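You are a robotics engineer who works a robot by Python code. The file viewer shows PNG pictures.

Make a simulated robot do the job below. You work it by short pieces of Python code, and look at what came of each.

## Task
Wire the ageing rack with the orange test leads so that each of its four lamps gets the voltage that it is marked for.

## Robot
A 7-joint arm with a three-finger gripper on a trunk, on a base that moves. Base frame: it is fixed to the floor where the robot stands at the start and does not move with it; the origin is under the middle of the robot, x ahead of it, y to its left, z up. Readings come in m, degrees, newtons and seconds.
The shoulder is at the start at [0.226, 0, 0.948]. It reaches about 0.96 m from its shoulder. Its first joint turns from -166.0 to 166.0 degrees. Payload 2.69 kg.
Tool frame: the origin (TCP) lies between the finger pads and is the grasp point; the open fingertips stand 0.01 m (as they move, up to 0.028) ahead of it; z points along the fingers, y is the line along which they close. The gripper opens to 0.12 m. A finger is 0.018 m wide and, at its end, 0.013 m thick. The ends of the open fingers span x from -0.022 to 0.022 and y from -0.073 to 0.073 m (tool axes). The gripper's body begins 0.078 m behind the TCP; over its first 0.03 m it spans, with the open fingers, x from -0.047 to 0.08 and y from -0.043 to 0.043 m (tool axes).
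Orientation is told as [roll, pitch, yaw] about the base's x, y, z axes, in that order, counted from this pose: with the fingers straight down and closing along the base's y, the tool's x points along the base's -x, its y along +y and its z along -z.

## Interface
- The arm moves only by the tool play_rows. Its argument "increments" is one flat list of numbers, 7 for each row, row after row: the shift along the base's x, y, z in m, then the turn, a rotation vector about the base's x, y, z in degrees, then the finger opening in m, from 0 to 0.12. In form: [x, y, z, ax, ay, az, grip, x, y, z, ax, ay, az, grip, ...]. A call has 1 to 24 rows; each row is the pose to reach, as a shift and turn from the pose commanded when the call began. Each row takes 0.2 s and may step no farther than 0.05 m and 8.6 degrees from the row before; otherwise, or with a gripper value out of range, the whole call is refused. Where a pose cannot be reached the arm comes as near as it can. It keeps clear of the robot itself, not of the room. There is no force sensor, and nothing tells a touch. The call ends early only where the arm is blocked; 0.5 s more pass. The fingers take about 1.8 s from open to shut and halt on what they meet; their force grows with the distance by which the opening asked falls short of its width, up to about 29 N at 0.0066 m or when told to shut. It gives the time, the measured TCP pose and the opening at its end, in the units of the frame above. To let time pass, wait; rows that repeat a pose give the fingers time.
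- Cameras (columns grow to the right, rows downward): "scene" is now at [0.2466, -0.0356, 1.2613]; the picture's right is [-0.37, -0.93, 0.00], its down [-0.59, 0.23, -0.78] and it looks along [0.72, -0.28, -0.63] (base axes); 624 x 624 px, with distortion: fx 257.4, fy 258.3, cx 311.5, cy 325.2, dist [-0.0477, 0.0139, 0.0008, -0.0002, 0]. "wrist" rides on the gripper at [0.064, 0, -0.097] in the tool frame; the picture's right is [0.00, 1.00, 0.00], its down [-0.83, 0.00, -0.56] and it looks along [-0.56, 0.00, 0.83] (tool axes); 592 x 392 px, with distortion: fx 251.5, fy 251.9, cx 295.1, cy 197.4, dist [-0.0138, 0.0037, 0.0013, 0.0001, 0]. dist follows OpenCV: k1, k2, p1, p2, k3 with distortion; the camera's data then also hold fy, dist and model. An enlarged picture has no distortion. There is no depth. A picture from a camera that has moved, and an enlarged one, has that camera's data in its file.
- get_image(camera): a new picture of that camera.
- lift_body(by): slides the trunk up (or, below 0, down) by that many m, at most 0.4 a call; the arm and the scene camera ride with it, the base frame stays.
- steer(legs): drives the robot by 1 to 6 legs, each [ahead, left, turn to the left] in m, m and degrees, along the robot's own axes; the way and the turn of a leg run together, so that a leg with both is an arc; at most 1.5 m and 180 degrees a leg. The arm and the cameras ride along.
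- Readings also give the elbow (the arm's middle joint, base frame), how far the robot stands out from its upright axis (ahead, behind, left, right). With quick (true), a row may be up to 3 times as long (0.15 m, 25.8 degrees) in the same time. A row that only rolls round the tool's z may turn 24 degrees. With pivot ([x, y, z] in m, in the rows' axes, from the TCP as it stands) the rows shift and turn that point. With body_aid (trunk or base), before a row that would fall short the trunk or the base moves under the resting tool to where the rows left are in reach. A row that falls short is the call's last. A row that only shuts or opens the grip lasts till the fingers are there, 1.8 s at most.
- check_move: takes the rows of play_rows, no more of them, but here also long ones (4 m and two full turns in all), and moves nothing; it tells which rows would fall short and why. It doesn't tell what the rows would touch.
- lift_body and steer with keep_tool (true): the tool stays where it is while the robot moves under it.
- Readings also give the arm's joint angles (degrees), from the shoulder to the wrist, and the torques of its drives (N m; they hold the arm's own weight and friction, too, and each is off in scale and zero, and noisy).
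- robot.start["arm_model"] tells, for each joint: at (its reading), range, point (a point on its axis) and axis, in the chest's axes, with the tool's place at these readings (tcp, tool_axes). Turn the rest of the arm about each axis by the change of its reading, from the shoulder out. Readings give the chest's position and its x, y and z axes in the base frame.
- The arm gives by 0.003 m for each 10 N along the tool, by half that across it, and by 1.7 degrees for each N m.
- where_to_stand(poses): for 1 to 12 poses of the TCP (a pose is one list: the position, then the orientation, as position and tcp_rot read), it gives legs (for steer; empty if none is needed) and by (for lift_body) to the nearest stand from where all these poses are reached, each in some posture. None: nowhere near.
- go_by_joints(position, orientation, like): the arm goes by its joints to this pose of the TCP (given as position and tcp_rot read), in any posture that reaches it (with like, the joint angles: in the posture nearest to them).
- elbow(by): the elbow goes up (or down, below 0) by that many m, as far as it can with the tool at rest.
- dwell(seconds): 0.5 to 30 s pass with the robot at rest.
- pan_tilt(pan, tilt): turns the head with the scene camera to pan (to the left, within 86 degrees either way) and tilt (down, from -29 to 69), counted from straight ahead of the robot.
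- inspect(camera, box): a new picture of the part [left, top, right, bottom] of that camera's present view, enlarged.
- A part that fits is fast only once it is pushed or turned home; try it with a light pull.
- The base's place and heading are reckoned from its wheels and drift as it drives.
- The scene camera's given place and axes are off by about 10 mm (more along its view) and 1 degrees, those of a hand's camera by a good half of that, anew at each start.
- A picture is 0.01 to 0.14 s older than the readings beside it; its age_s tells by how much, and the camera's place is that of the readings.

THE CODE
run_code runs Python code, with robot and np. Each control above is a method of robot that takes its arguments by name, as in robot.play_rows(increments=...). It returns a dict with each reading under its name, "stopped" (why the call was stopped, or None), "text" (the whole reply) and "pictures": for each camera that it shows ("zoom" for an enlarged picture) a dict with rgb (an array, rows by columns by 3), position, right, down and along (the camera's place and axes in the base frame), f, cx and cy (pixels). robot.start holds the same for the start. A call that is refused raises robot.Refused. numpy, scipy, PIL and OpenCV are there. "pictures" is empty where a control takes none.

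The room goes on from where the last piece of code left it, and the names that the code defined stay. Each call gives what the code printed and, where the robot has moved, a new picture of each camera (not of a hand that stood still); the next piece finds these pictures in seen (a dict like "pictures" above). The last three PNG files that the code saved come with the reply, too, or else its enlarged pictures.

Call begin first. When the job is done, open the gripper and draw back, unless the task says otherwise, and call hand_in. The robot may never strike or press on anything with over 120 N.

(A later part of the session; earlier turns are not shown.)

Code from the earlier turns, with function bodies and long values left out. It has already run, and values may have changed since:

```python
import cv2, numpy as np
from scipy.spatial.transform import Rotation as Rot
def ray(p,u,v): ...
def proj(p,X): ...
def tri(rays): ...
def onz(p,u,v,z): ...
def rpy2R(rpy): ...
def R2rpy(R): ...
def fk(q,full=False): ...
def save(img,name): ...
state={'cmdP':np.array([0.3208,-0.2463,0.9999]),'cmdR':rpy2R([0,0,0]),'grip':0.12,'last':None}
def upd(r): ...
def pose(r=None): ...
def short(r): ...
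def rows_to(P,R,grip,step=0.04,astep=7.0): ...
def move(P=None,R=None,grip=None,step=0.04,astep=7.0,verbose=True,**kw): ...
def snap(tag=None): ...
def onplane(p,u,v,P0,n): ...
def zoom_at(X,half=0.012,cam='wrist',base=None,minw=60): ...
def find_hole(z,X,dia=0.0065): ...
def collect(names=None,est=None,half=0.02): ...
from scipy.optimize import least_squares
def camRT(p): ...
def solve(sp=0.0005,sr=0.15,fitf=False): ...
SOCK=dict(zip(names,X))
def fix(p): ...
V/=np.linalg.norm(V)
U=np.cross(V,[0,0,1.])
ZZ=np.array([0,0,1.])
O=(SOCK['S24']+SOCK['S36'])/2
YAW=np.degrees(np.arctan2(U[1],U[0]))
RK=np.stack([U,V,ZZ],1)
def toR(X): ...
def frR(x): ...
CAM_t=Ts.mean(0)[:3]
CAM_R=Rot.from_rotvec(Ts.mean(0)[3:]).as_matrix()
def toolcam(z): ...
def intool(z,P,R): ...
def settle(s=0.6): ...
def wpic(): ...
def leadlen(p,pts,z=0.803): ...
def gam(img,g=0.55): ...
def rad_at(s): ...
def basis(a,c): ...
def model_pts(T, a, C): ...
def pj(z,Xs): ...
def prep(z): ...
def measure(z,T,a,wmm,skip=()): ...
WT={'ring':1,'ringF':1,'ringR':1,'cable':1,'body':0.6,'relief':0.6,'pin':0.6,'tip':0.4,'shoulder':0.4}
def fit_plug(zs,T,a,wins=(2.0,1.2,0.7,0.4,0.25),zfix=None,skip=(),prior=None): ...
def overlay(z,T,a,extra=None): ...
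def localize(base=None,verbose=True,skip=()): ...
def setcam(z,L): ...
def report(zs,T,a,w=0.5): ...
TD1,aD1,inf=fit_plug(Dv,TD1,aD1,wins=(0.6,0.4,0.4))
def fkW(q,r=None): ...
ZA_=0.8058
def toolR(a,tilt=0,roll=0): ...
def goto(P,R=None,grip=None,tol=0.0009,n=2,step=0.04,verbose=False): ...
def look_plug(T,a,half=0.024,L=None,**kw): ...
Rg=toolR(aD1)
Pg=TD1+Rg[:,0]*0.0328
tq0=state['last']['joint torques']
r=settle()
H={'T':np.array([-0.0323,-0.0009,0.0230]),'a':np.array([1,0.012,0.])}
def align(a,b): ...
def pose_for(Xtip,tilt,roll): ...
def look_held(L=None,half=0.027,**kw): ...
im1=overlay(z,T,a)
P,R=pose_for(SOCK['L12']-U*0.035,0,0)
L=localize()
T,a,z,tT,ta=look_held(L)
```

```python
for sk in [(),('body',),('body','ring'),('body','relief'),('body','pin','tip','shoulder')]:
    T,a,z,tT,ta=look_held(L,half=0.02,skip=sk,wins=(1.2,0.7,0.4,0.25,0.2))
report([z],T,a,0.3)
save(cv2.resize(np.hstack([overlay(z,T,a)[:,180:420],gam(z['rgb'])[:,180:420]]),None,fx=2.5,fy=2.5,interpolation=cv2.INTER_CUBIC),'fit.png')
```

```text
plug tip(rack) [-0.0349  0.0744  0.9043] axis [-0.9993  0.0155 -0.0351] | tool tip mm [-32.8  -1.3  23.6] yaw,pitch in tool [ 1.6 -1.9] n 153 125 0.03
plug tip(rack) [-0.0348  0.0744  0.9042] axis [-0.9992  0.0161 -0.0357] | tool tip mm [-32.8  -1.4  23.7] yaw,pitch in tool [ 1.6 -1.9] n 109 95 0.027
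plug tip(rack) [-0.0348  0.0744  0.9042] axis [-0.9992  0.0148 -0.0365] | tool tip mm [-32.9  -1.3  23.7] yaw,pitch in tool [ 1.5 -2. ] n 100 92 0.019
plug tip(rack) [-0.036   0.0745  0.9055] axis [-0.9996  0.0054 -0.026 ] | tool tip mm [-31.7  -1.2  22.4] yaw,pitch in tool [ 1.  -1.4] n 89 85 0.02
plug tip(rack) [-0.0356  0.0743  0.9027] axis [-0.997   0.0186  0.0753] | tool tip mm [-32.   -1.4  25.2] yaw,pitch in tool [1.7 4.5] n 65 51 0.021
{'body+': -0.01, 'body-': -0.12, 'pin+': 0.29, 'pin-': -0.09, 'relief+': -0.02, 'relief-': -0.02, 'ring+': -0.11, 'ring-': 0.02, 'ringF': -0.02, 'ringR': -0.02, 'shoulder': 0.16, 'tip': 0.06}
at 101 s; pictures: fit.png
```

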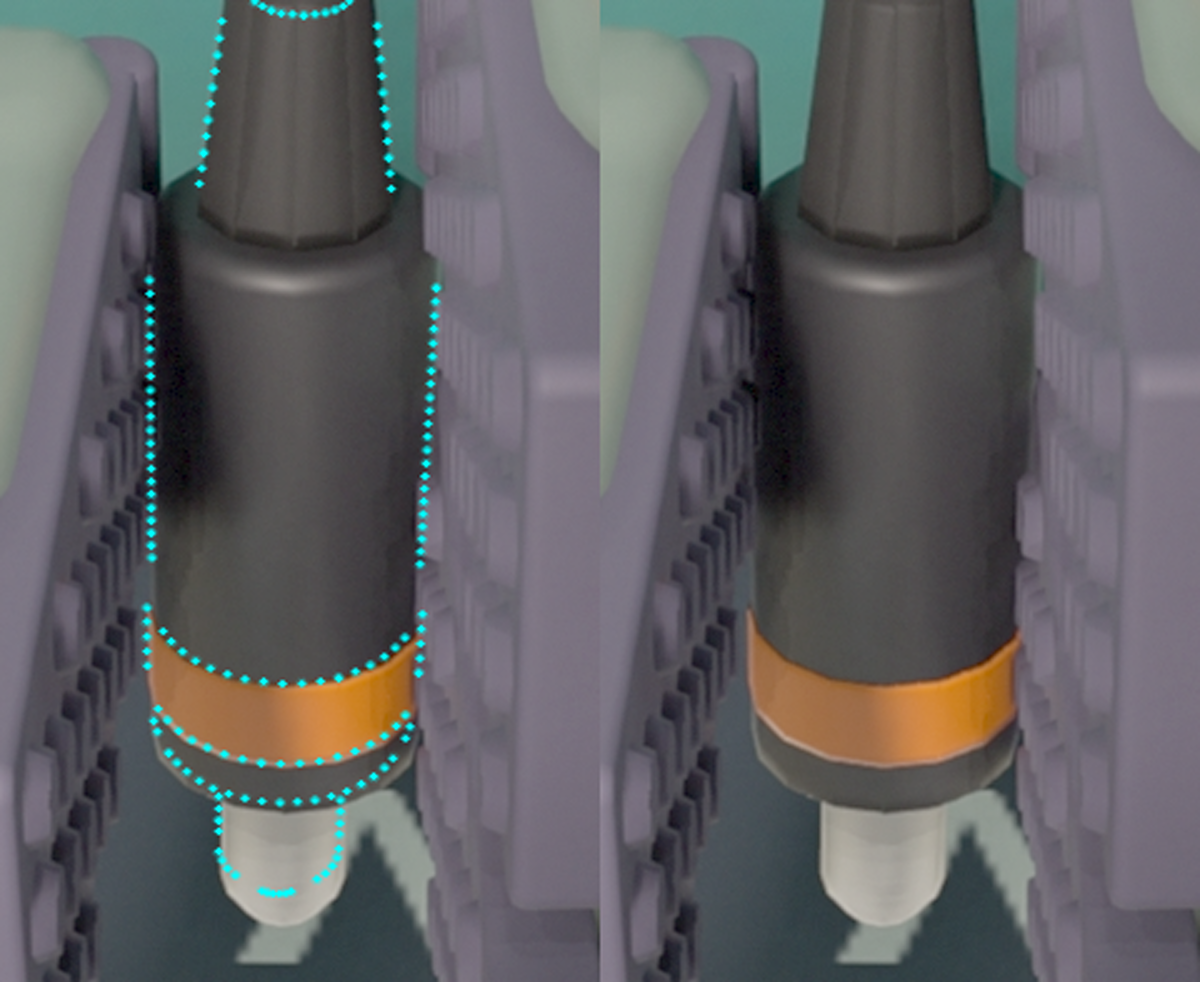

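```python
H['piv']=(0.026,0.0229)
def held(L=None,half=0.025,update=True,sig=0.0002,wins=(1.5,0.8,0.4,0.25),skip=('body',)):
    if L is None: b=fix(wpic());Rt=camRT(b)[0]@CAM_R.T;Pt=b['position']-Rt@CAM_t
    else: Pt,Rt=L['Pt'],L['Rt']
    s0,z0=H['piv']
    pr=lambda Tn,an: np.full(8,((Rt.T@(Tn+s0*an-Pt))[2]-z0)/sig*0.02)
    out=look_plug(Pt+Rt@H['T'],Rt@H['a'],half=half,L=L,prior=pr,wins=wins,skip=skip)
    if update: H['T'],H['a']=out[3],out[4]
    return out
T,a,z,tT,ta=held(L)
def hole_pts(n,r=0.00325): 
    t=np.linspace(0,2*np.pi,25);return SOCK[n]+r*(np.cos(t)[:,None]*V+np.sin(t)[:,None]*ZZ)
def status(n,skipown=False,**kw):
    L=localize(skip=(n,) if skipown else ());T,a,z,tT,ta=held(L,**kw)
    e=RK.T@(T-SOCK[n]);ar=RK.T@a
    print('>> tip rel socket mm',(e*1000).round(2),'tail dir deg (left,up)',np.degrees([ar[1],ar[2]]).round(1),'tq',state['last']['joint torques'])
    return L,T,a,z,e
P,R=pose_for(SOCK['L12']-U*0.012,0,20)
move(P,R,step=0.015,astep=5);settle()
L,T,a,z,e=status('L12');im1=overlay(z,T,a,hole_pts('L12'))
P,R=pose_for(SOCK['L12']-U*0.004,0,20)
move(state['cmdP']+(P-L['Pt']),R@L['Rt'].T@state['cmdR'],step=0.005);settle()
L,T,a,z,e=status('L12');save(np.hstack([im1,overlay(z,T,a,hole_pts('L12'))]),'fit.png')
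```

```text
plug tip(rack) [-0.0346  0.0744  0.9039] axis [-0.9993  0.0155 -0.0341] | tool tip mm [-33.1  -1.4  24. ] yaw,pitch in tool [ 1.6 -1.8] n 122 91 0.032
t 102.5 P [0.8524, -0.1709, 0.9278] rot [-20.1, 2.2, -4.5] op 0.0113 q [-62.0, 97.2, 79.8, 87.9, -115.7, -92.7, -29.8] stopped None
loc ['S36', 'S48', 'L12', 'L48'] d [ 0.9  -0.57  1.81] [ 0.01 -0.01  0.04] res 0.2
plug tip(rack) [-0.0122  0.0748  0.9042] axis [-0.9999  0.0025  0.014 ] | tool tip mm [-32.8  -1.3  23.9] yaw,pitch in tool [ 1.4 -1.1] n 122 92 0.025
>> tip rel socket mm [-12.24  -0.14  -0.72] tail dir deg (left,up) [0.1 0.8] tq [0.28, 20.39, -10.99, -1.22, -0.57, 0.22, -0.09]
t 105.3 P [0.8579, -0.1732, 0.9277] rot [-20.0, 1.6, -4.5] op 0.0113 q [-61.1, 97.0, 79.7, 86.8, -115.1, -92.4, -29.3] stopped None
loc ['S36', 'S48', 'L12', 'L48'] d [-0.53  0.63  0.26] [-0.04 -0.01  0.02] res 0.2
plug tip(rack) [-0.0046  0.0744  0.9045] axis [-1.     -0.0018 -0.0047] | tool tip mm [-33.   -1.2  24.1] yaw,pitch in tool [ 1.3 -1.5] n 120 96 0.024
>> tip rel socket mm [-4.7  -0.53 -0.44] tail dir deg (left,up) [-0.1 -0.3] tq [0.26, 20.1, -10.83, -1.19, -0.6, 0.24, -0.1]
at 107 s; pictures: scene, wrist, fit.png
```

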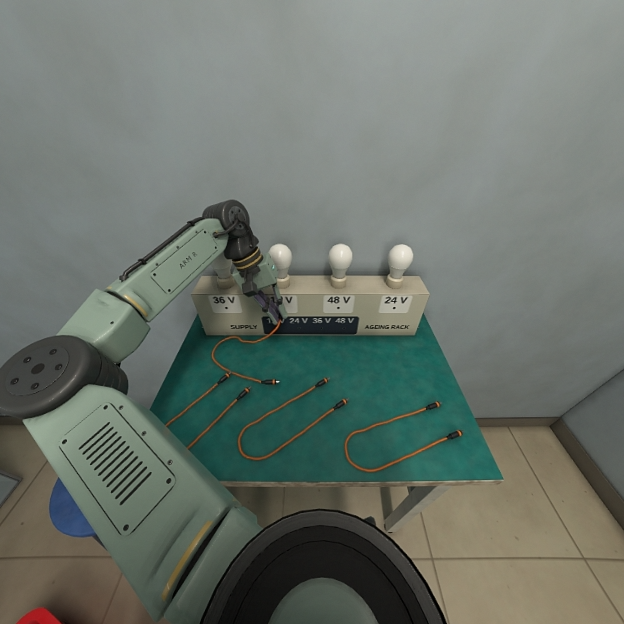

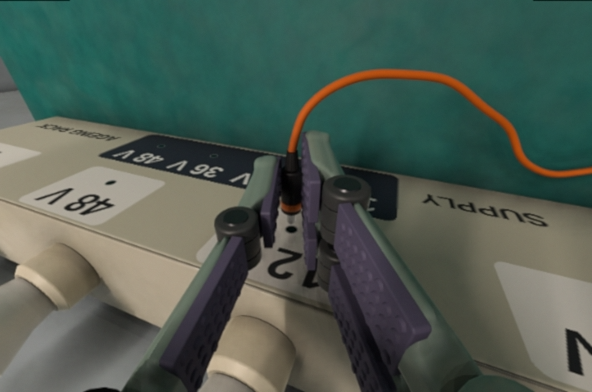

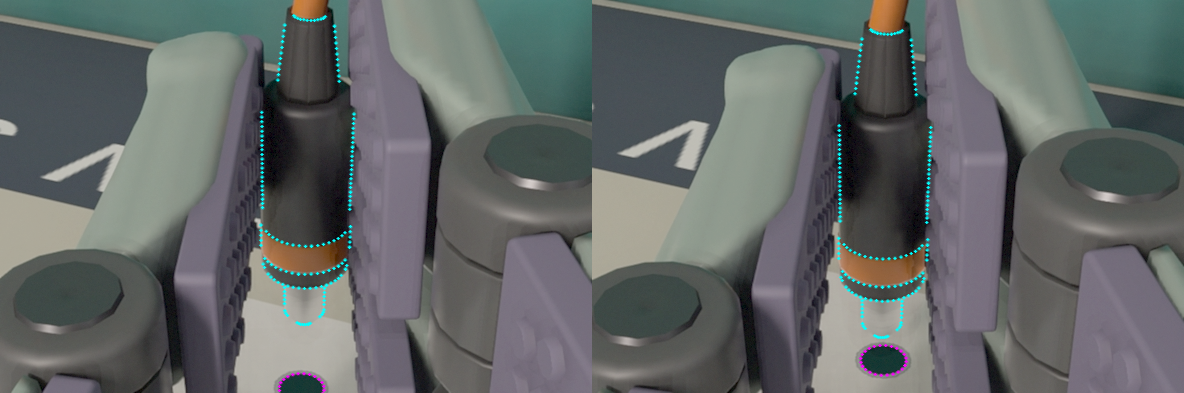

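```python
def fit_plug(zs,T,a,wins=(2.0,1.2,0.7,0.4,0.25),zfix=None,skip=(),prior=None):
    zs=zs if isinstance(zs,list) else [zs]
    T=np.array(T,float);a=np.array(a,float);a/=np.linalg.norm(a)
    for w in wins:
        M=[measure(z,T,a,w,skip) for z in zs];b1,b2=basis(a,np.array([0.01,0.02,1.]))
        Mid=T+0.02*a;c=max(0.05,w*0.25)
        def unp(x):
            an=a+x[3]*b1/20+x[4]*b2/20;an=an/np.linalg.norm(an);return Mid+x[:3]*1e-3-0.02*an,an
        def raw(x):
            Tn,an=unp(x);o=[]
            for z,m in zip(zs,M):
                e1,e2=basis(an,z['position']-Tn)
                A_=np.array([k[:3] for k in m]);Xs=Tn+A_[:,:1]*an+A_[:,1:2]*(np.cos(A_[:,2:])*e1+np.sin(A_[:,2:])*e2)
                sc=z['f']/((Mid-z['position'])@z['along'])*1e-3
                o.append(((pj(z,Xs)-np.array([k[4] for k in m]))*np.array([k[5] for k in m])).sum(1)/sc*np.array([WT[k[3]] for k in m]))
            return np.concatenate(o)
        def res(x):
            Tn,an=unp(x);r_=raw(x);r_=np.sign(r_)*c*np.sqrt(np.log1p((r_/c)**2))
            pr=[x*0.02]
            if zfix is not None: pr.append(np.array([(Tn[2]+0.02*an[2]-zfix)*1e3,an[2]*20])*3)
            if prior is not None: pr.append(prior(Tn,an))
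            return np.concatenate([r_]+pr)
        s_=least_squares(res,np.zeros(5))
        rr=raw(s_.x);T,a=unp(s_.x)
    return T,a,{'n':len(rr),'med':float(np.median(np.abs(rr))),'inl':int((np.abs(rr)<0.08).sum()),'M':M}
def held(L=None,half=0.025,update=True,wt=2.0,wins=(1.5,0.8,0.4,0.25),skip=('body',)):
    if L is None: b=fix(wpic());Rt=camRT(b)[0]@CAM_R.T;Pt=b['position']-Rt@CAM_t
    else: Pt,Rt=L['Pt'],L['Rt']
    s0,z0=H['piv']
    pr=lambda Tn,an: np.array([((Rt.T@(Tn+s0*an-Pt))[2]-z0)*1e3*wt])
    out=look_plug(Pt+Rt@H['T'],Rt@H['a'],half=half,L=L,prior=pr,wins=wins,skip=skip)
    if update: H['T'],H['a']=out[3],out[4]
    return out
L,T,a,z,e=status('L12');report([z],T,a,0.3)
save(cv2.resize(overlay(z,T,a,hole_pts('L12'))[:,150:450],None,fx=2.5,fy=2.5,interpolation=cv2.INTER_CUBIC),'fit.png')
```

```text
loc ['S36', 'S48', 'L12', 'L48'] d [-0.51  0.61  0.25] [-0.04  0.    0.01] res 0.2
plug tip(rack) [-0.0058  0.0748  0.9053] axis [-0.9995  0.0069  0.0302] | tool tip mm [-31.8  -1.1  23.1] yaw,pitch in tool [1.1 0.5] n 120 75 0.051
>> tip rel socket mm [-5.87 -0.11  0.41] tail dir deg (left,up) [0.4 1.7] tq [0.26, 20.1, -10.83, -1.19, -0.6, 0.24, -0.1]
{'body+': -0.08, 'body-': -0.03, 'cable': 0.03, 'pin+': -0.04, 'pin-': -0.17, 'relief+': 0.0, 'relief-': -0.15, 'ring+': -0.17, 'ring-': -0.15, 'ringF': 0.03, 'ringR': 0.06, 'shoulder': 0.01, 'tip': 0.25}
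at 109 s; pictures: fit.png
```

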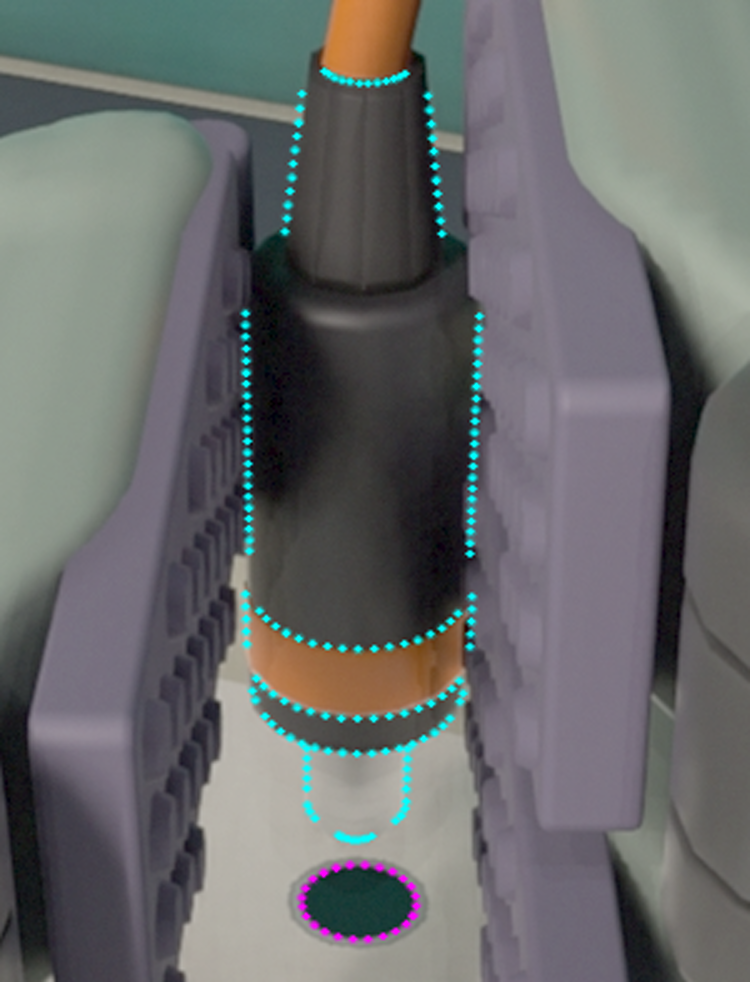

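```python
def nudge(d_rack_mm=(0,0,0),rot=None,step=0.002,wait=0.6):
    # shift the pin tip by d (rack axes, mm) and turn the tool about the tip by the rotation matrix rot
    Rn=state['cmdR'] if rot is None else rot@state['cmdR']
    P=state['cmdP']+state['cmdR']@H['T']-Rn@H['T']+RK@np.array(d_rack_mm)*1e-3
    r=move(P,Rn,step=step,astep=2,verbose=False);return settle(wait)
def part(Rm,f): return Rot.from_rotvec(Rot.from_matrix(Rm).as_rotvec()*f).as_matrix()
ims=[]
nudge((4,0.1,-0.2),part(align(a,-U),0.7));L,T,a,z,e=status('L12',True);ims.append(overlay(z,T,a,hole_pts('L12')))
nudge((3.5,-e[1]*700,-e[2]*700));L,T,a,z,e=status('L12',True);ims.append(overlay(z,T,a,hole_pts('L12')))
save(np.hstack(ims+[gam(z['rgb'])]),'fit.png')
```

```text
loc ['S36', 'S48', 'L48'] d [-0.36 -0.23  0.71] [-0.   -0.08 -0.07] res 0.2
plug tip(rack) [-0.0011  0.0753  0.9059] axis [-1.      0.0003  0.0062] | tool tip mm [-31.8  -1.1  23.2] yaw,pitch in tool [1.1 0.6] n 117 77 0.049
>> tip rel socket mm [-1.19  0.34  0.93] tail dir deg (left,up) [0.  0.4] tq [0.41, 19.6, -10.86, -0.96, -0.57, 0.24, -0.09]
loc ['S12', 'S36', 'S48', 'L48'] d [0.05 0.51 0.  ] [ 0.01 -0.05  0.02] res 0.1
plug tip(rack) [0.0024 0.0746 0.9041] axis [-0.9988  0.0239  0.0426] | tool tip mm [-31.8  -1.4  24.3] yaw,pitch in tool [1.8 3.1] n 122 88 0.034
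>> tip rel socket mm [ 2.35 -0.35 -0.86] tail dir deg (left,up) [1.4 2.4] tq [1.98, 19.39, -10.61, -0.63, -0.6, 1.11, -0.04]
at 113 s; pictures: scene, wrist, fit.png
```

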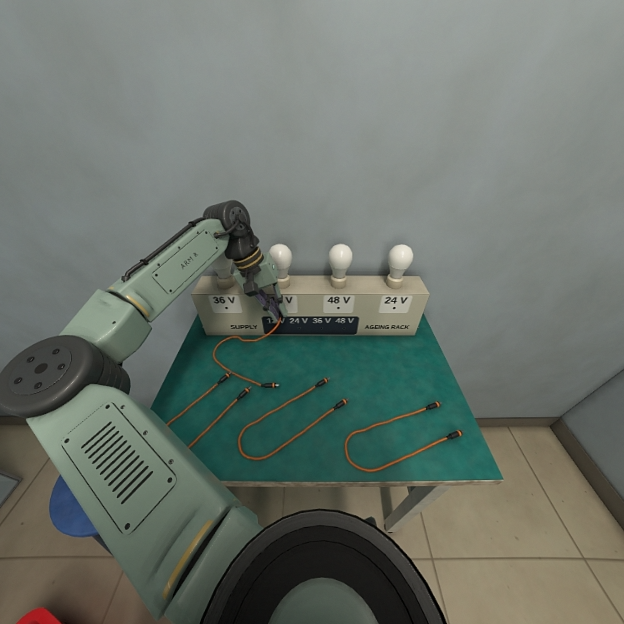

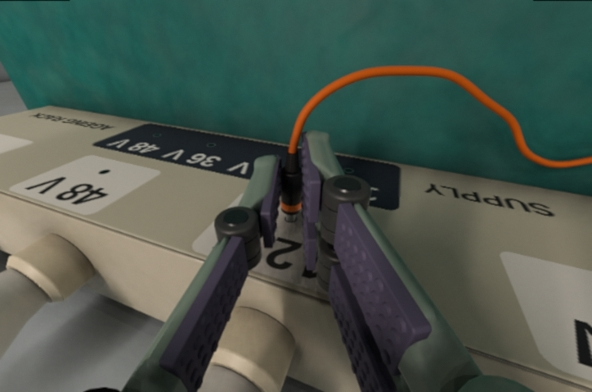

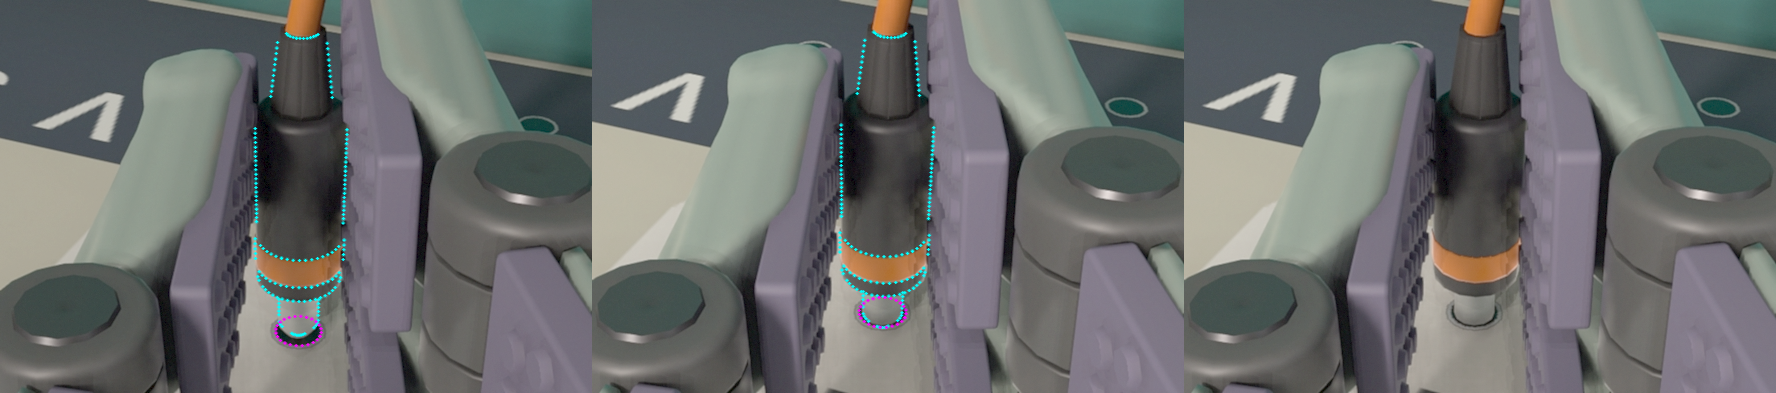

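```python
def force(r,r0):
    q=np.array(r['joint angles']);P,R,pts,axs=fk(q,True);C=Rot.from_euler('z',r['robot x, y, heading'][2],degrees=True).as_matrix()
    Xc=P+R@(H['T']*[0.7,1,1]);J=np.array([np.cross(axs[i],Xc-pts[i]) for i in range(7)])
    dtq=np.array(r['joint torques'])-np.array(r0['joint torques']);w=1/np.array([0.4,0.5,0.3,0.3,0.06,0.06,0.04])
    f=np.linalg.lstsq(J*w[:,None],dtq*w,rcond=None)[0]
    return (RK.T@C@f).round(1)
ref={'joint torques':[0.33,19.85,-10.85,-1.07,-0.58,0.24,-0.09]}
SK=('body','pin','tip')
ims=[]
L,T,a,z,e=status('L12',True,skip=SK);print('F by hand',force(state['last'],ref))
for i in range(2):
    nudge((2,0,0));L,T,a,z,e=status('L12',True,skip=SK);ims.append(overlay(z,T,a,hole_pts('L12')));print('F by hand',force(state['last'],ref),'TCP',toR(L['Pt']))
save(np.hstack(ims+[gam(z['rgb'])]),'fit.png')
```

```text
loc ['S12', 'S36', 'S48', 'L48'] d [0.05 0.51 0.01] [ 0.02 -0.05  0.02] res 0.1
plug tip(rack) [0.0024 0.0746 0.904 ] axis [-0.9987  0.0226  0.045 ] | tool tip mm [-31.8  -1.3  24.3] yaw,pitch in tool [1.7 3.2] n 97 64 0.048
>> tip rel socket mm [ 2.34 -0.31 -0.92] tail dir deg (left,up) [1.3 2.6] tq [1.98, 19.39, -10.61, -0.63, -0.6, 1.11, -0.04]
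F by hand [ 3.2 -2.5 -2. ]
loc ['S12', 'S36', 'S48', 'L48'] d [-0.18 -0.2   0.7 ] [-0.09  0.02 -0.05] res 0.3
plug tip(rack) [0.003  0.0746 0.9041] axis [-0.9986  0.0222  0.0484] | tool tip mm [-31.8  -1.3  24.3] yaw,pitch in tool [1.6 3.1] n 97 68 0.046
>> tip rel socket mm [ 2.99 -0.31 -0.82] tail dir deg (left,up) [1.3 2.8] tq [2.12, 20.01, -11.38, -1.41, -0.56, 1.5, 0.0]
F by hand [ 4.4 -2.4 -0.3] TCP [-0.0289  0.0834  0.9267]
loc ['S12', 'S36', 'S48', 'L48'] d [-0.17  0.64  2.1 ] [-0.08 -0.06  0.01] res 0.4
plug tip(rack) [0.0041 0.0746 0.904 ] axis [-0.9984  0.0234  0.051 ] | tool tip mm [-31.8  -1.3  24.3] yaw,pitch in tool [1.6 3.2] n 97 67 0.048
>> tip rel socket mm [ 4.08 -0.28 -0.91] tail dir deg (left,up) [1.3 2.9] tq [1.98, 19.78, -11.5, -1.77, -0.4, 1.87, 0.0]
F by hand [ 6.  -2.5 -0.5] TCP [-0.0277  0.0835  0.9267]
at 115 s; pictures: scene, wrist, fit.png
```

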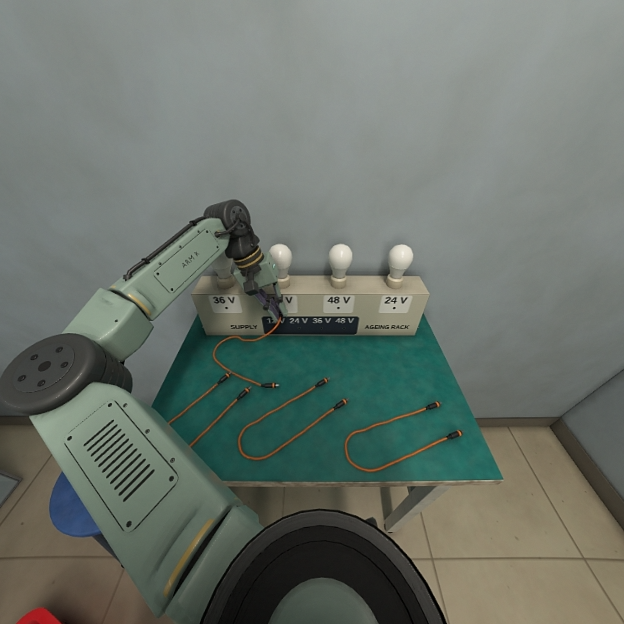

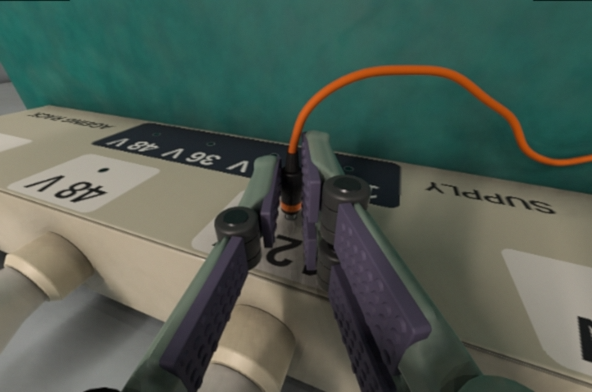

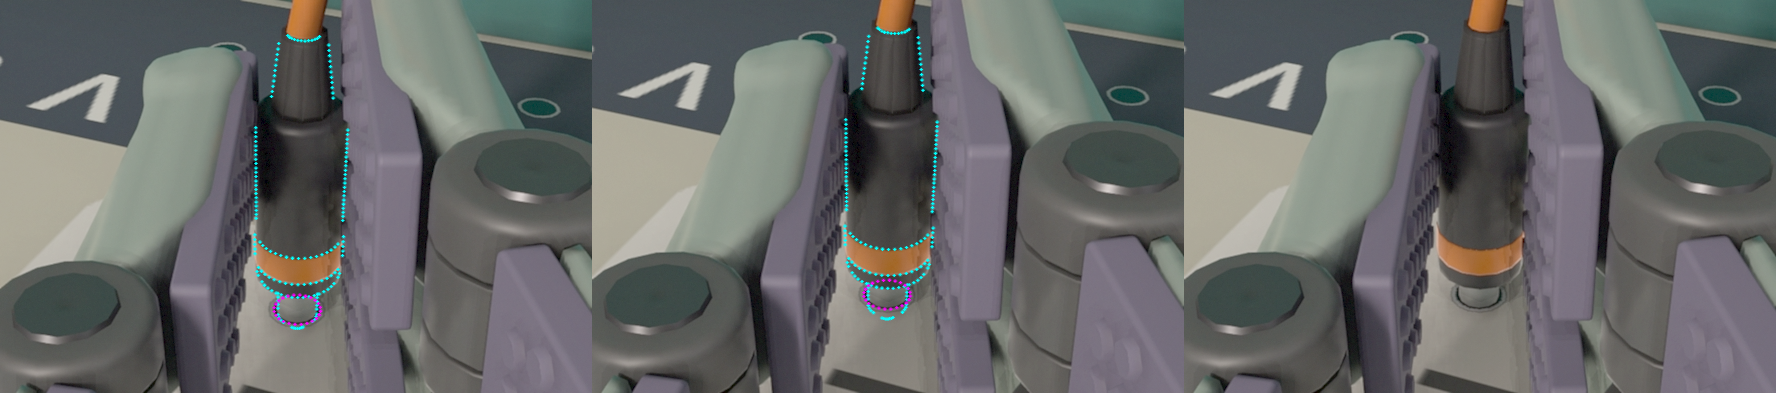

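```python
ims=[]
nudge((2.5,0.5,0));L,T,a,z,e=status('L12',True,skip=SK);ims.append(overlay(z,T,a,hole_pts('L12')));print('F by hand',force(state['last'],ref),'TCP',toR(L['Pt']),'cmd',toR(state['cmdP']))
save(np.hstack(ims+[gam(z['rgb'])]),'fit.png')
```

```text
loc ['S12', 'S24', 'S36', 'S48', 'L48'] d [ 0.21 -0.12  1.22] [-0.08 -0.03 -0.06] res 1.0
plug tip(rack) [0.0055 0.0746 0.9041] axis [-0.9983  0.0272  0.0525] | tool tip mm [-31.8  -1.3  24.3] yaw,pitch in tool [1.6 3.1] n 96 63 0.048
>> tip rel socket mm [ 5.49 -0.34 -0.79] tail dir deg (left,up) [1.6 3. ] tq [1.18, 19.86, -10.86, -2.61, 0.74, 2.52, -0.14]
F by hand [10.3 -0.4 -2.7] TCP [-0.0262  0.0836  0.9269] cmd [-0.0229  0.0842  0.9271]
at 117 s; pictures: scene, wrist, fit.png
```

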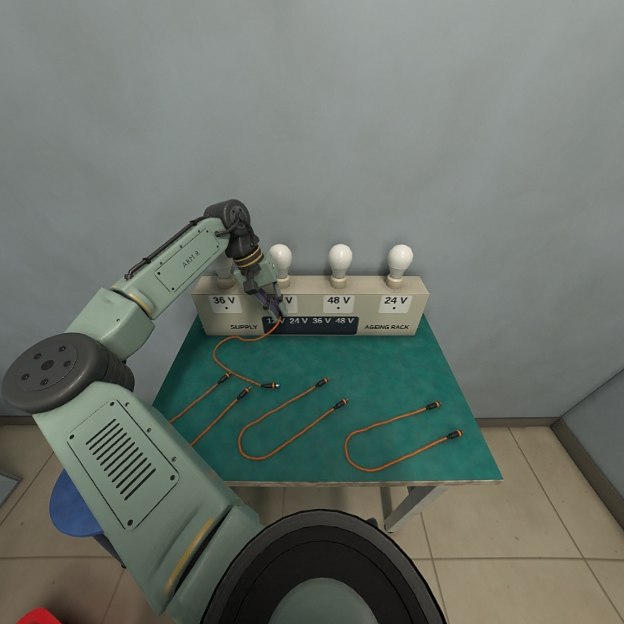

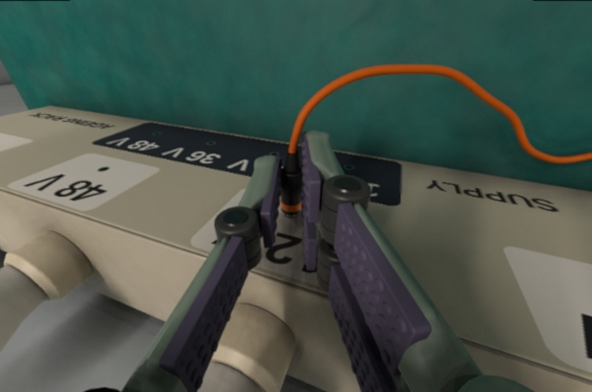

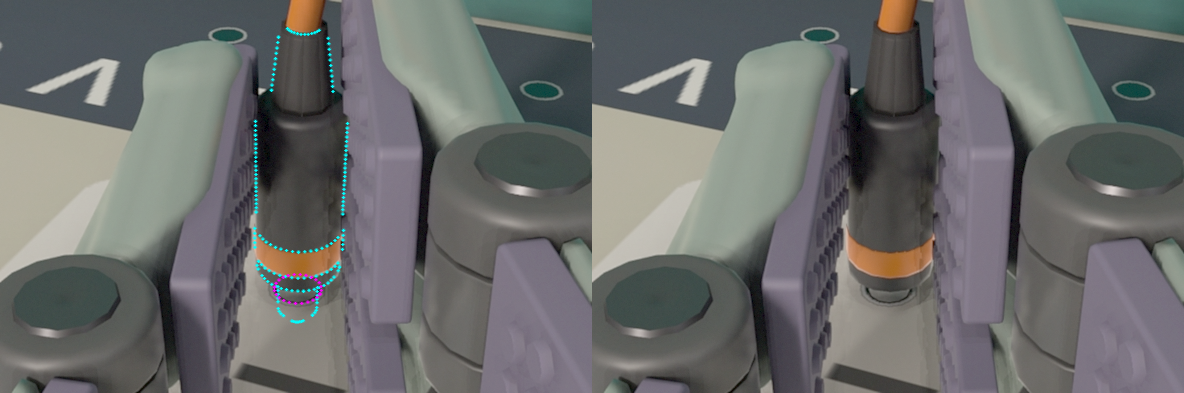

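```python
ims=[]
for d in (-2,-1.5):
    nudge((d,0,0));L,T,a,z,e=status('L12',True,skip=SK);ims.append(overlay(z,T,a,hole_pts('L12')));print('F by hand',force(state['last'],ref),'TCP',toR(L['Pt']),'cmd',toR(state['cmdP']))
save(np.hstack(ims+[gam(z['rgb'])]),'fit.png')
```

```text
loc ['S12', 'S24', 'S36', 'S48', 'L48'] d [0.51 0.4  1.  ] [-0.03  0.04 -0.01] res 0.5
plug tip(rack) [0.0056 0.0746 0.904 ] axis [-0.9985  0.0256  0.0487] | tool tip mm [-31.8  -1.3  24.3] yaw,pitch in tool [1.6 3.1] n 96 64 0.05
>> tip rel socket mm [ 5.54 -0.28 -0.9 ] tail dir deg (left,up) [1.5 2.8] tq [0.56, 19.9, -10.75, -1.96, 0.26, 1.59, -0.07]
F by hand [ 6.2 -0.1 -1.7] TCP [-0.0262  0.0836  0.9267] cmd [-0.0249  0.0842  0.9271]
loc ['S12', 'S24', 'S36', 'S48', 'L48'] d [0.41 0.17 0.46] [ 0.03 -0.02 -0.03] res 1.0
plug tip(rack) [0.0056 0.0745 0.9039] axis [-0.9984  0.0252  0.0502] | tool tip mm [-31.8  -1.3  24.5] yaw,pitch in tool [1.6 3.4] n 95 68 0.045
>> tip rel socket mm [ 5.6  -0.36 -1.06] tail dir deg (left,up) [1.4 2.9] tq [0.36, 20.25, -10.77, -1.2, -0.49, 0.44, -0.05]
F by hand [ 0.8 -0.1 -0.1] TCP [-0.0263  0.0835  0.9265] cmd [-0.0264  0.0842  0.9271]
at 119 s; pictures: scene, wrist, fit.png
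```

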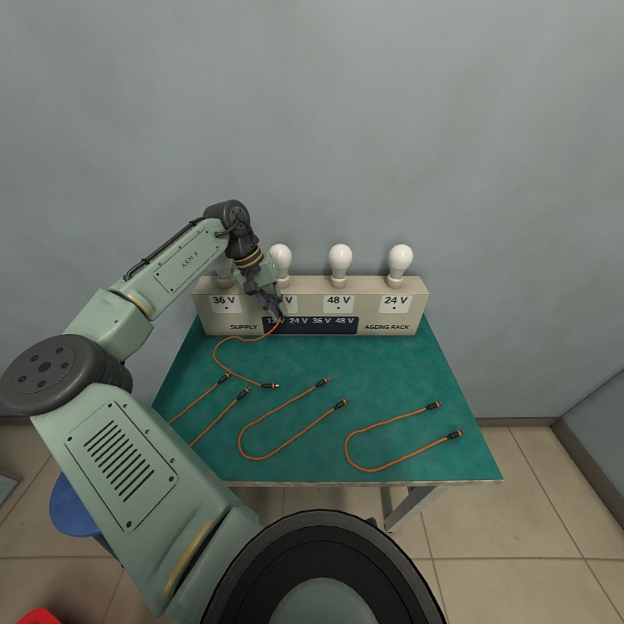

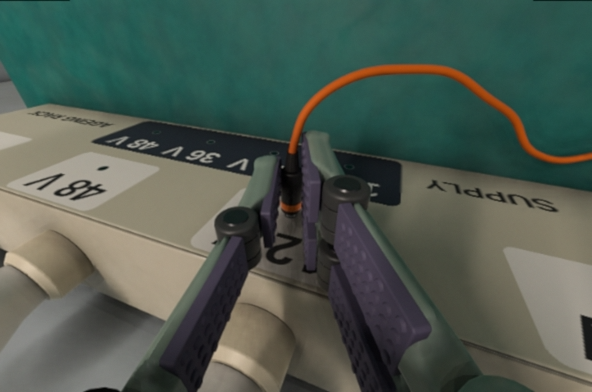

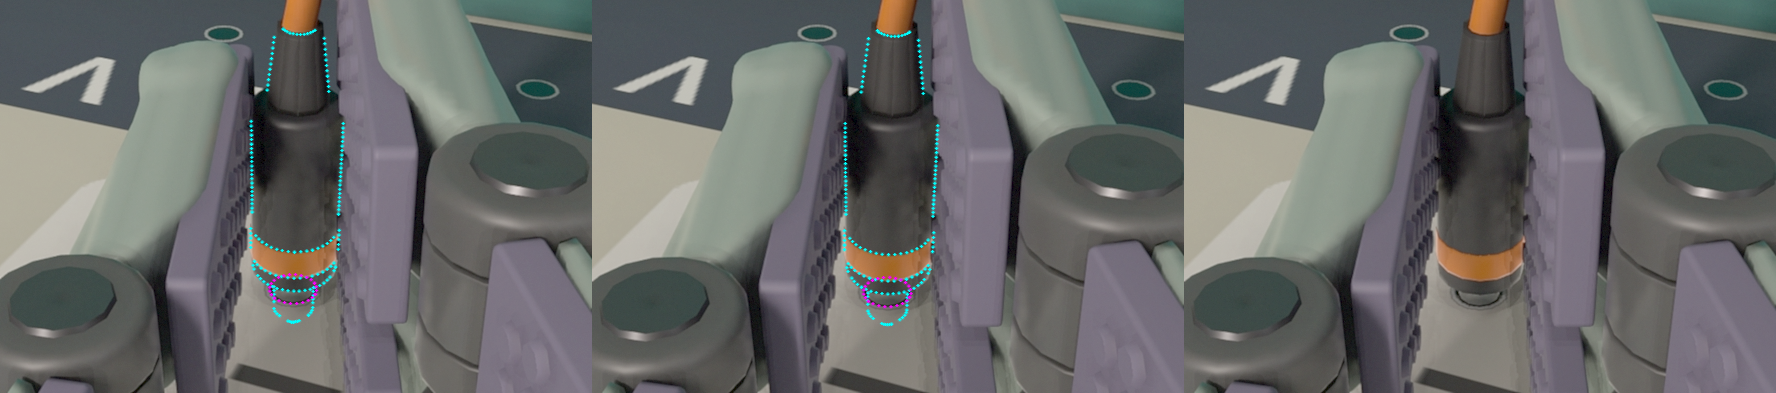

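```python
nudge((-1.2,0,0));L,T,a,z,e=status('L12',True,skip=SK);print('F by hand',force(state['last'],ref),'TCP',toR(L['Pt']),'cmd',toR(state['cmdP']))
if e[0]>0.005:
    nudge((1.0,-0.4,-0.4))
    move(grip=0.02);settle(0.8);L=localize(skip=('L12',))
    def in_sock(n,L,depth,half=0.025,wt=2.0,a0=None,wins=(2.0,1.2,0.7,0.4,0.25)):
        def pr(Tn,an):
            s=((O-Tn)@U)/(an@U);e=RK.T@(Tn+s*an-SOCK[n]);return e[1:]*1e3*wt
        a0=-U if a0 is None else a0
        T,a,z,tT,ta=look_plug(SOCK[n]-a0*depth,a0,half=half,L=L,prior=pr,skip=('pin','tip'),wins=wins)
        ar=RK.T@a;print('>> in',n,'depth mm',round((T-O)@U*1000,2),'tail dir deg (left,up)',np.degrees([ar[1],ar[2]]).round(1))
        return T,a,z
    T,a,z=in_sock('L12',L,0.005)
    save(np.hstack([overlay(z,T,a,hole_pts('L12')),gam(z['rgb'])]),'fit.png')
```

```text
loc ['S12', 'S24', 'S36', 'S48', 'L48'] d [-1.03 -0.02 -0.72] [-0.04 -0.03  0.05] res 0.9
plug tip(rack) [0.0056 0.0746 0.9041] axis [-0.9989  0.0198  0.0423] | tool tip mm [-31.8  -1.3  24.3] yaw,pitch in tool [1.5 3.1] n 97 61 0.048
>> tip rel socket mm [ 5.57 -0.29 -0.88] tail dir deg (left,up) [1.1 2.4] tq [-0.17, 19.88, -10.51, -0.49, -0.92, -0.26, -0.07]
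F by hand [-2.3 -0.1  0.1] TCP [-0.0264  0.0834  0.9265] cmd [-0.0276  0.0842  0.9271]
t 121.7 P [0.869, -0.1746, 0.9264] rot [-20.1, 0.1, -4.0] op 0.0201 q [-60.5, 96.5, 79.4, 85.9, -113.7, -91.5, -29.1] stopped None
loc ['S24', 'S36', 'S48', 'L48'] d [ 0.15 -1.01  0.82] [-0.08 -0.01  0.02] res 0.9
plug tip(rack) [0.0049 0.0748 0.9046] axis [-0.9983  0.0254  0.052 ] | tool tip mm [-31.2  -1.3  23.6] yaw,pitch in tool [1.6 3.6] n 142 83 0.066
>> in L12 depth mm 4.92 tail dir deg (left,up) [1.5 3. ]
at 124 s; pictures: scene, wrist, fit.png
```

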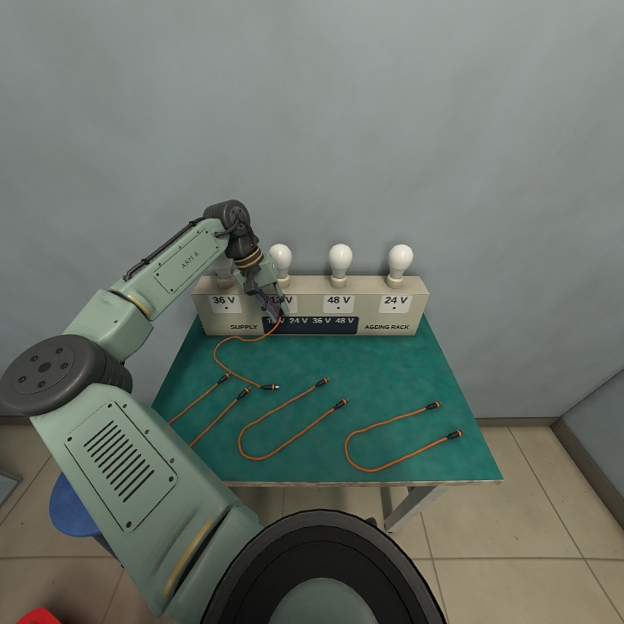

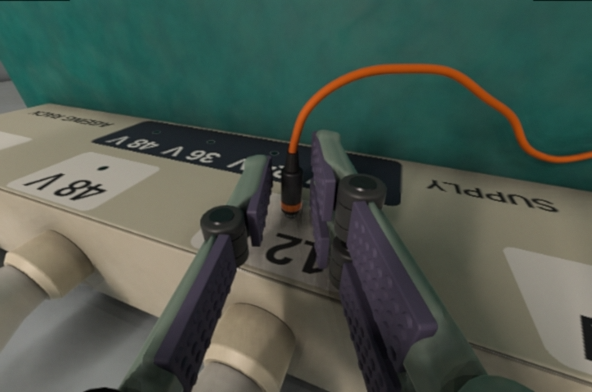

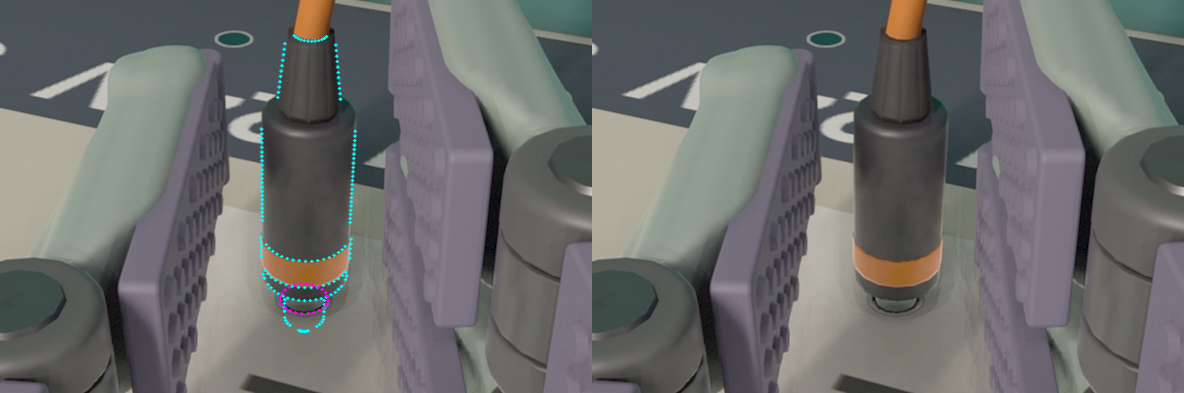

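```python
Lv=[z];T5,a5=T,a
move(grip=0.05)
move(state['cmdP']-state['cmdR'][:,2]*0.03-U*0.01)
ims=[]
for p,rpy in [([-0.045,0.075,0.955],[0,-16,YAW]),([-0.065,0.045,0.945],[40,-15,YAW+35]),([-0.065,0.105,0.945],[-40,-15,YAW-35])]:
    c=robot.check_move(increments=[float(x) for x in np.r_[frR(p)-state['cmdP'],Rot.from_matrix(rpy2R(rpy)@state['cmdR'].T).as_rotvec(degrees=True),0.07]])
    if 'every row' not in c['text']: print(c['text']);continue
    move(frR([-0.07,0.075,0.96]),grip=0.07,verbose=False)
    move(frR(p),rpy);settle();L=localize(skip=('L12',))
    z=setcam(zoom_at(T5+a5*0.024,half=0.024,base=L['base'],minw=30),L);Lv.append(z)
    print(L['Pt'],state['last']['elbow'])
T,a,inf=fit_plug(Lv,T5,a5,wins=(1.5,0.8,0.5,0.4),skip=('pin','tip'));print(RK.T@(T-SOCK['L12'])*1000,np.degrees(RK.T@a)[1:],inf['med'])
report(Lv,T,a)
ims=[overlay(z,T,a) for z in Lv]
while len(ims)<4: ims.append(ims[0])
save(np.vstack([np.hstack(ims[:2]),np.hstack(ims[2:])]),'fit.png')
```

```text
t 124.3 P [0.869, -0.1745, 0.9264] rot [-20.1, 0.1, -4.0] op 0.0499 q [-60.4, 96.5, 79.4, 85.9, -113.7, -91.5, -29.1] stopped None
t 125.0 P [0.8587, -0.1624, 0.9542] rot [-20.0, -0.1, -3.9] op 0.0499 q [-62.4, 98.7, 77.7, 86.4, -115.9, -93.3, -28.8] stopped None
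t 127.2 P [0.8505, -0.1827, 0.9551] rot [0.0, -16.0, -5.4] op 0.0701 q [-66.0, 107.8, 79.6, 106.5, -99.3, -82.7, -42.3] stopped None
loc ['S12', 'S24', 'S36', 'S48', 'L36', 'L48'] d [-0.02 -0.37  0.24] [-0.02 -0.05 -0.01] res 1.2
[ 0.8507 -0.1821  0.9552] [0.5184, 0.0641, 1.1399]
t 130.8 P [0.8263, -0.2089, 0.9448] rot [40.2, -14.9, 29.8] op 0.0701 q [-32.4, 117.3, 105.4, 89.1, -101.2, -115.9, -87.4] stopped None
loc ['S24', 'L36'] d [ 0.02 -0.88  1.97] [ 0.06 -0.04  0.01] res 0.2
[ 0.8268 -0.2099  0.9447] [0.6305, -0.0973, 1.1838]
t 135.8 P [0.8334, -0.1496, 0.9448] rot [-40.2, -14.8, -40.3] op 0.0701 q [-60.7, 88.2, 72.0, 74.4, -127.5, -106.6, 15.6] stopped None
loc ['S48', 'L48', 'L24'] d [ 0.42 -0.16  0.34] [-0.09  0.02  0.03] res 0.3
[ 0.8332 -0.1501  0.9443] [0.5541, 0.065, 1.0197]
[ 5.1619 -0.2215 -0.5332] [1.3025 2.3508] 0.061607535236625134
{'body+': -0.13, 'body-': -0.09, 'cable': 0.15, 'pin+': 0.01, 'pin-': -0.01, 'relief+': -0.06, 'relief-': -0.16, 'ring+': 0.17, 'ring-': -0.16, 'ringF': -0.2, 'ringR': -0.02, 'shoulder': 0.07, 'tip': -0.25}
{'body+': -0.01, 'body-': -0.11, 'cable': 0.05, 'pin+': 0.31, 'pin-': 0.2, 'relief+': 0.21, 'relief-': 0.1, 'ring+': 0.13, 'ring-': -0.2, 'ringF': -0.05, 'ringR': 0.02, 'shoulder': 0.05, 'tip': 0.01}
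{'body+': -0.15, 'body-': 0.09, 'cable': 0.3, 'pin+': 0.05, 'pin-': -0.25, 'relief+': -0.52, 'relief-': 0.3, 'ring+': -0.06, 'ring-': -0.15, 'ringF': 0.0, 'ringR': 0.06, 'shoulder': -0.08, 'tip': -0.05}
{'body+': -0.07, 'body-': 0.07, 'cable': 0.09, 'pin+': -0.21, 'pin-': 0.19, 'relief+': -0.01, 'relief-': -0.11, 'ring+': -0.31, 'ring-': 0.12, 'ringF': -0.03, 'ringR': 0.13, 'shoulder': -0.03, 'tip': 0.11}
at 136 s; pictures: scene, wrist, fit.png
```

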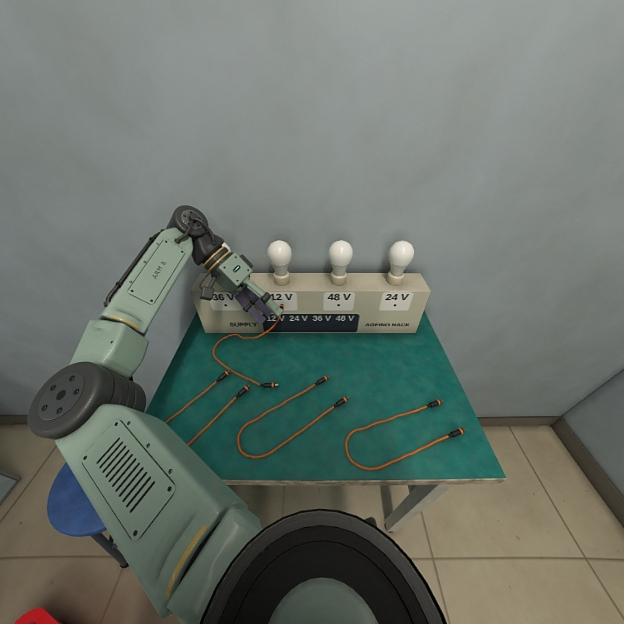

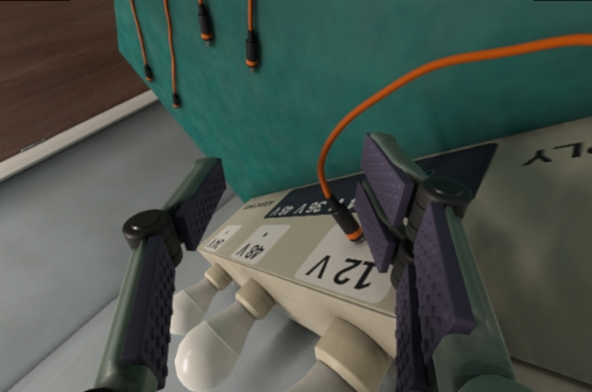

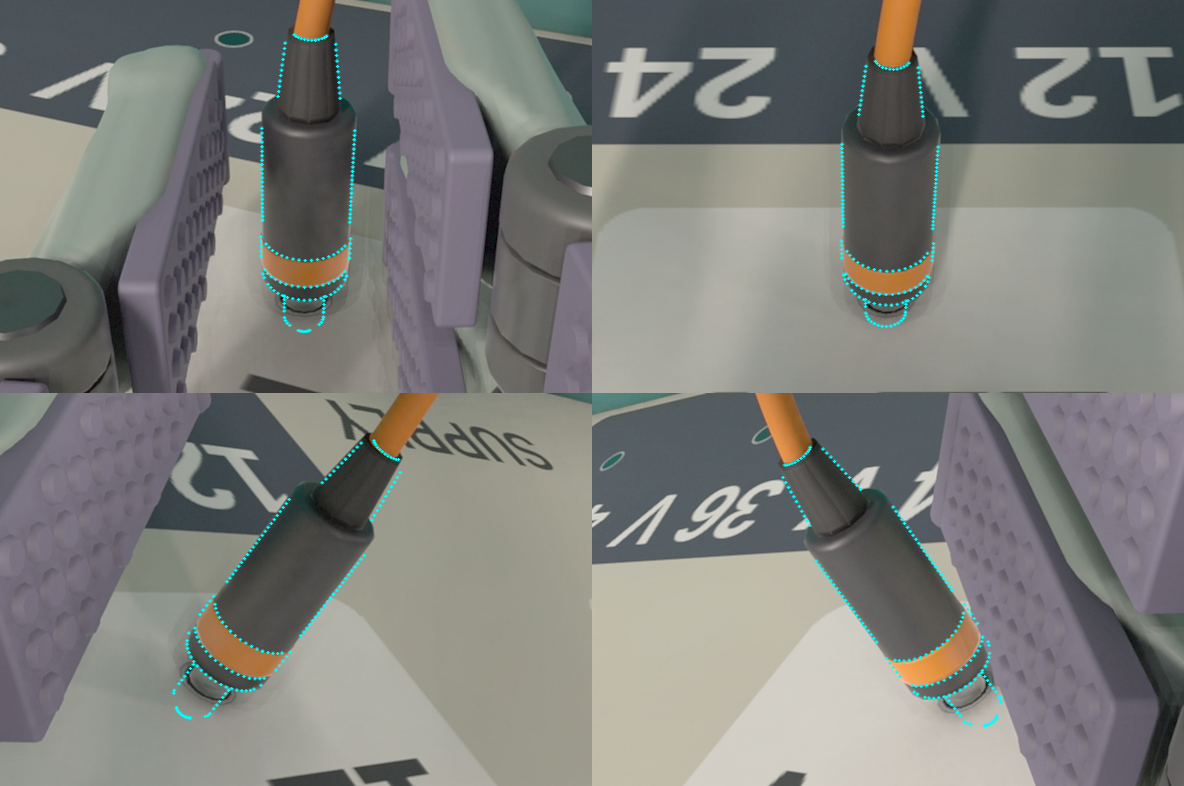

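```python
T5,a5=T,a
YC=-0.0008
def regrip_pose(T,a,tilt=16,roll=0,s0=0.0336,z0=0.0205):
    th=np.radians(tilt);at=np.array([np.cos(th),0,-np.sin(th)]);Tt=np.array([0,YC,z0])-s0*at
    R=toolR(a,tilt,roll);R=align(R@at,a)@R
    return T-R@Tt,R,Tt,at
def vis_goto(P,R,tol=0.0004,n=3,skip=(),step=0.01):
    move(P+state.get('voff',0),R,step=step,astep=5,verbose=False);settle()
    for i in range(n+1):
        L=localize(skip=skip,verbose=False);e=P-L['Pt'];er=Rot.from_matrix(R@L['Rt'].T)
        print('  vis err mm',(RK.T@e*1000).round(2),'deg',(RK.T@er.as_rotvec(degrees=True)).round(2),'n',L['n'])
        if np.linalg.norm(e)<tol or i==n: break
        move(state['cmdP']+e*0.8,part(er.as_matrix(),0.7)@state['cmdR'],verbose=False);settle()
    return L
move(frR([-0.075,0.085,0.965]),[0,-16,YAW],grip=0.04,step=0.02)
P,R,Tt,at=regrip_pose(T5,a5);print(R2rpy(R))
move(P-R[:,2]*0.025,R,grip=0.028,step=0.02)
L=vis_goto(P,R,skip=('L12',))
T,a,z=in_sock('L12',L,0.0052,a0=a5,wt=1.0);print(Tt*1000)
save(np.hstack([overlay(z,T,a,hole_pts('L12')),gam(z['rgb'])]),'fit.png')
```

```text
t 138.5 P [0.8207, -0.1675, 0.9652] rot [0.0, -16.2, -5.5] op 0.0401 q [-71.4, 108.9, 76.3, 111.2, -101.7, -83.2, -42.2] stopped None
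[  0.     -13.6485  -6.5739]
t 139.3 P [0.857, -0.18, 0.9496] rot [-0.1, -13.5, -6.7] op 0.028 q [-64.4, 108.3, 80.8, 103.2, -101.6, -83.7, -38.9] stopped None
  vis err mm [0.15 0.31 0.5 ] deg [0.12 0.01 0.17] n 5
  vis err mm [0.18 0.28 0.43] deg [ 0.11 -0.    0.17] n 5
  vis err mm [-0.34  0.15 -0.63] deg [-0.13  0.04 -0.15] n 5
  vis err mm [-0.36  0.24  0.33] deg [-0.15  0.   -0.17] n 5
plug tip(rack) [0.0054 0.0748 0.9047] axis [-0.9994  0.0175  0.0314] | tool tip mm [-32.3  -0.6  29.1] yaw,pitch in tool [-0.1 15.4] n 143 93 0.06
>> in L12 depth mm 5.38 tail dir deg (left,up) [1.  1.8]
[-32.2984  -0.8     29.7614]
at 144 s; pictures: scene, wrist, fit.png
```

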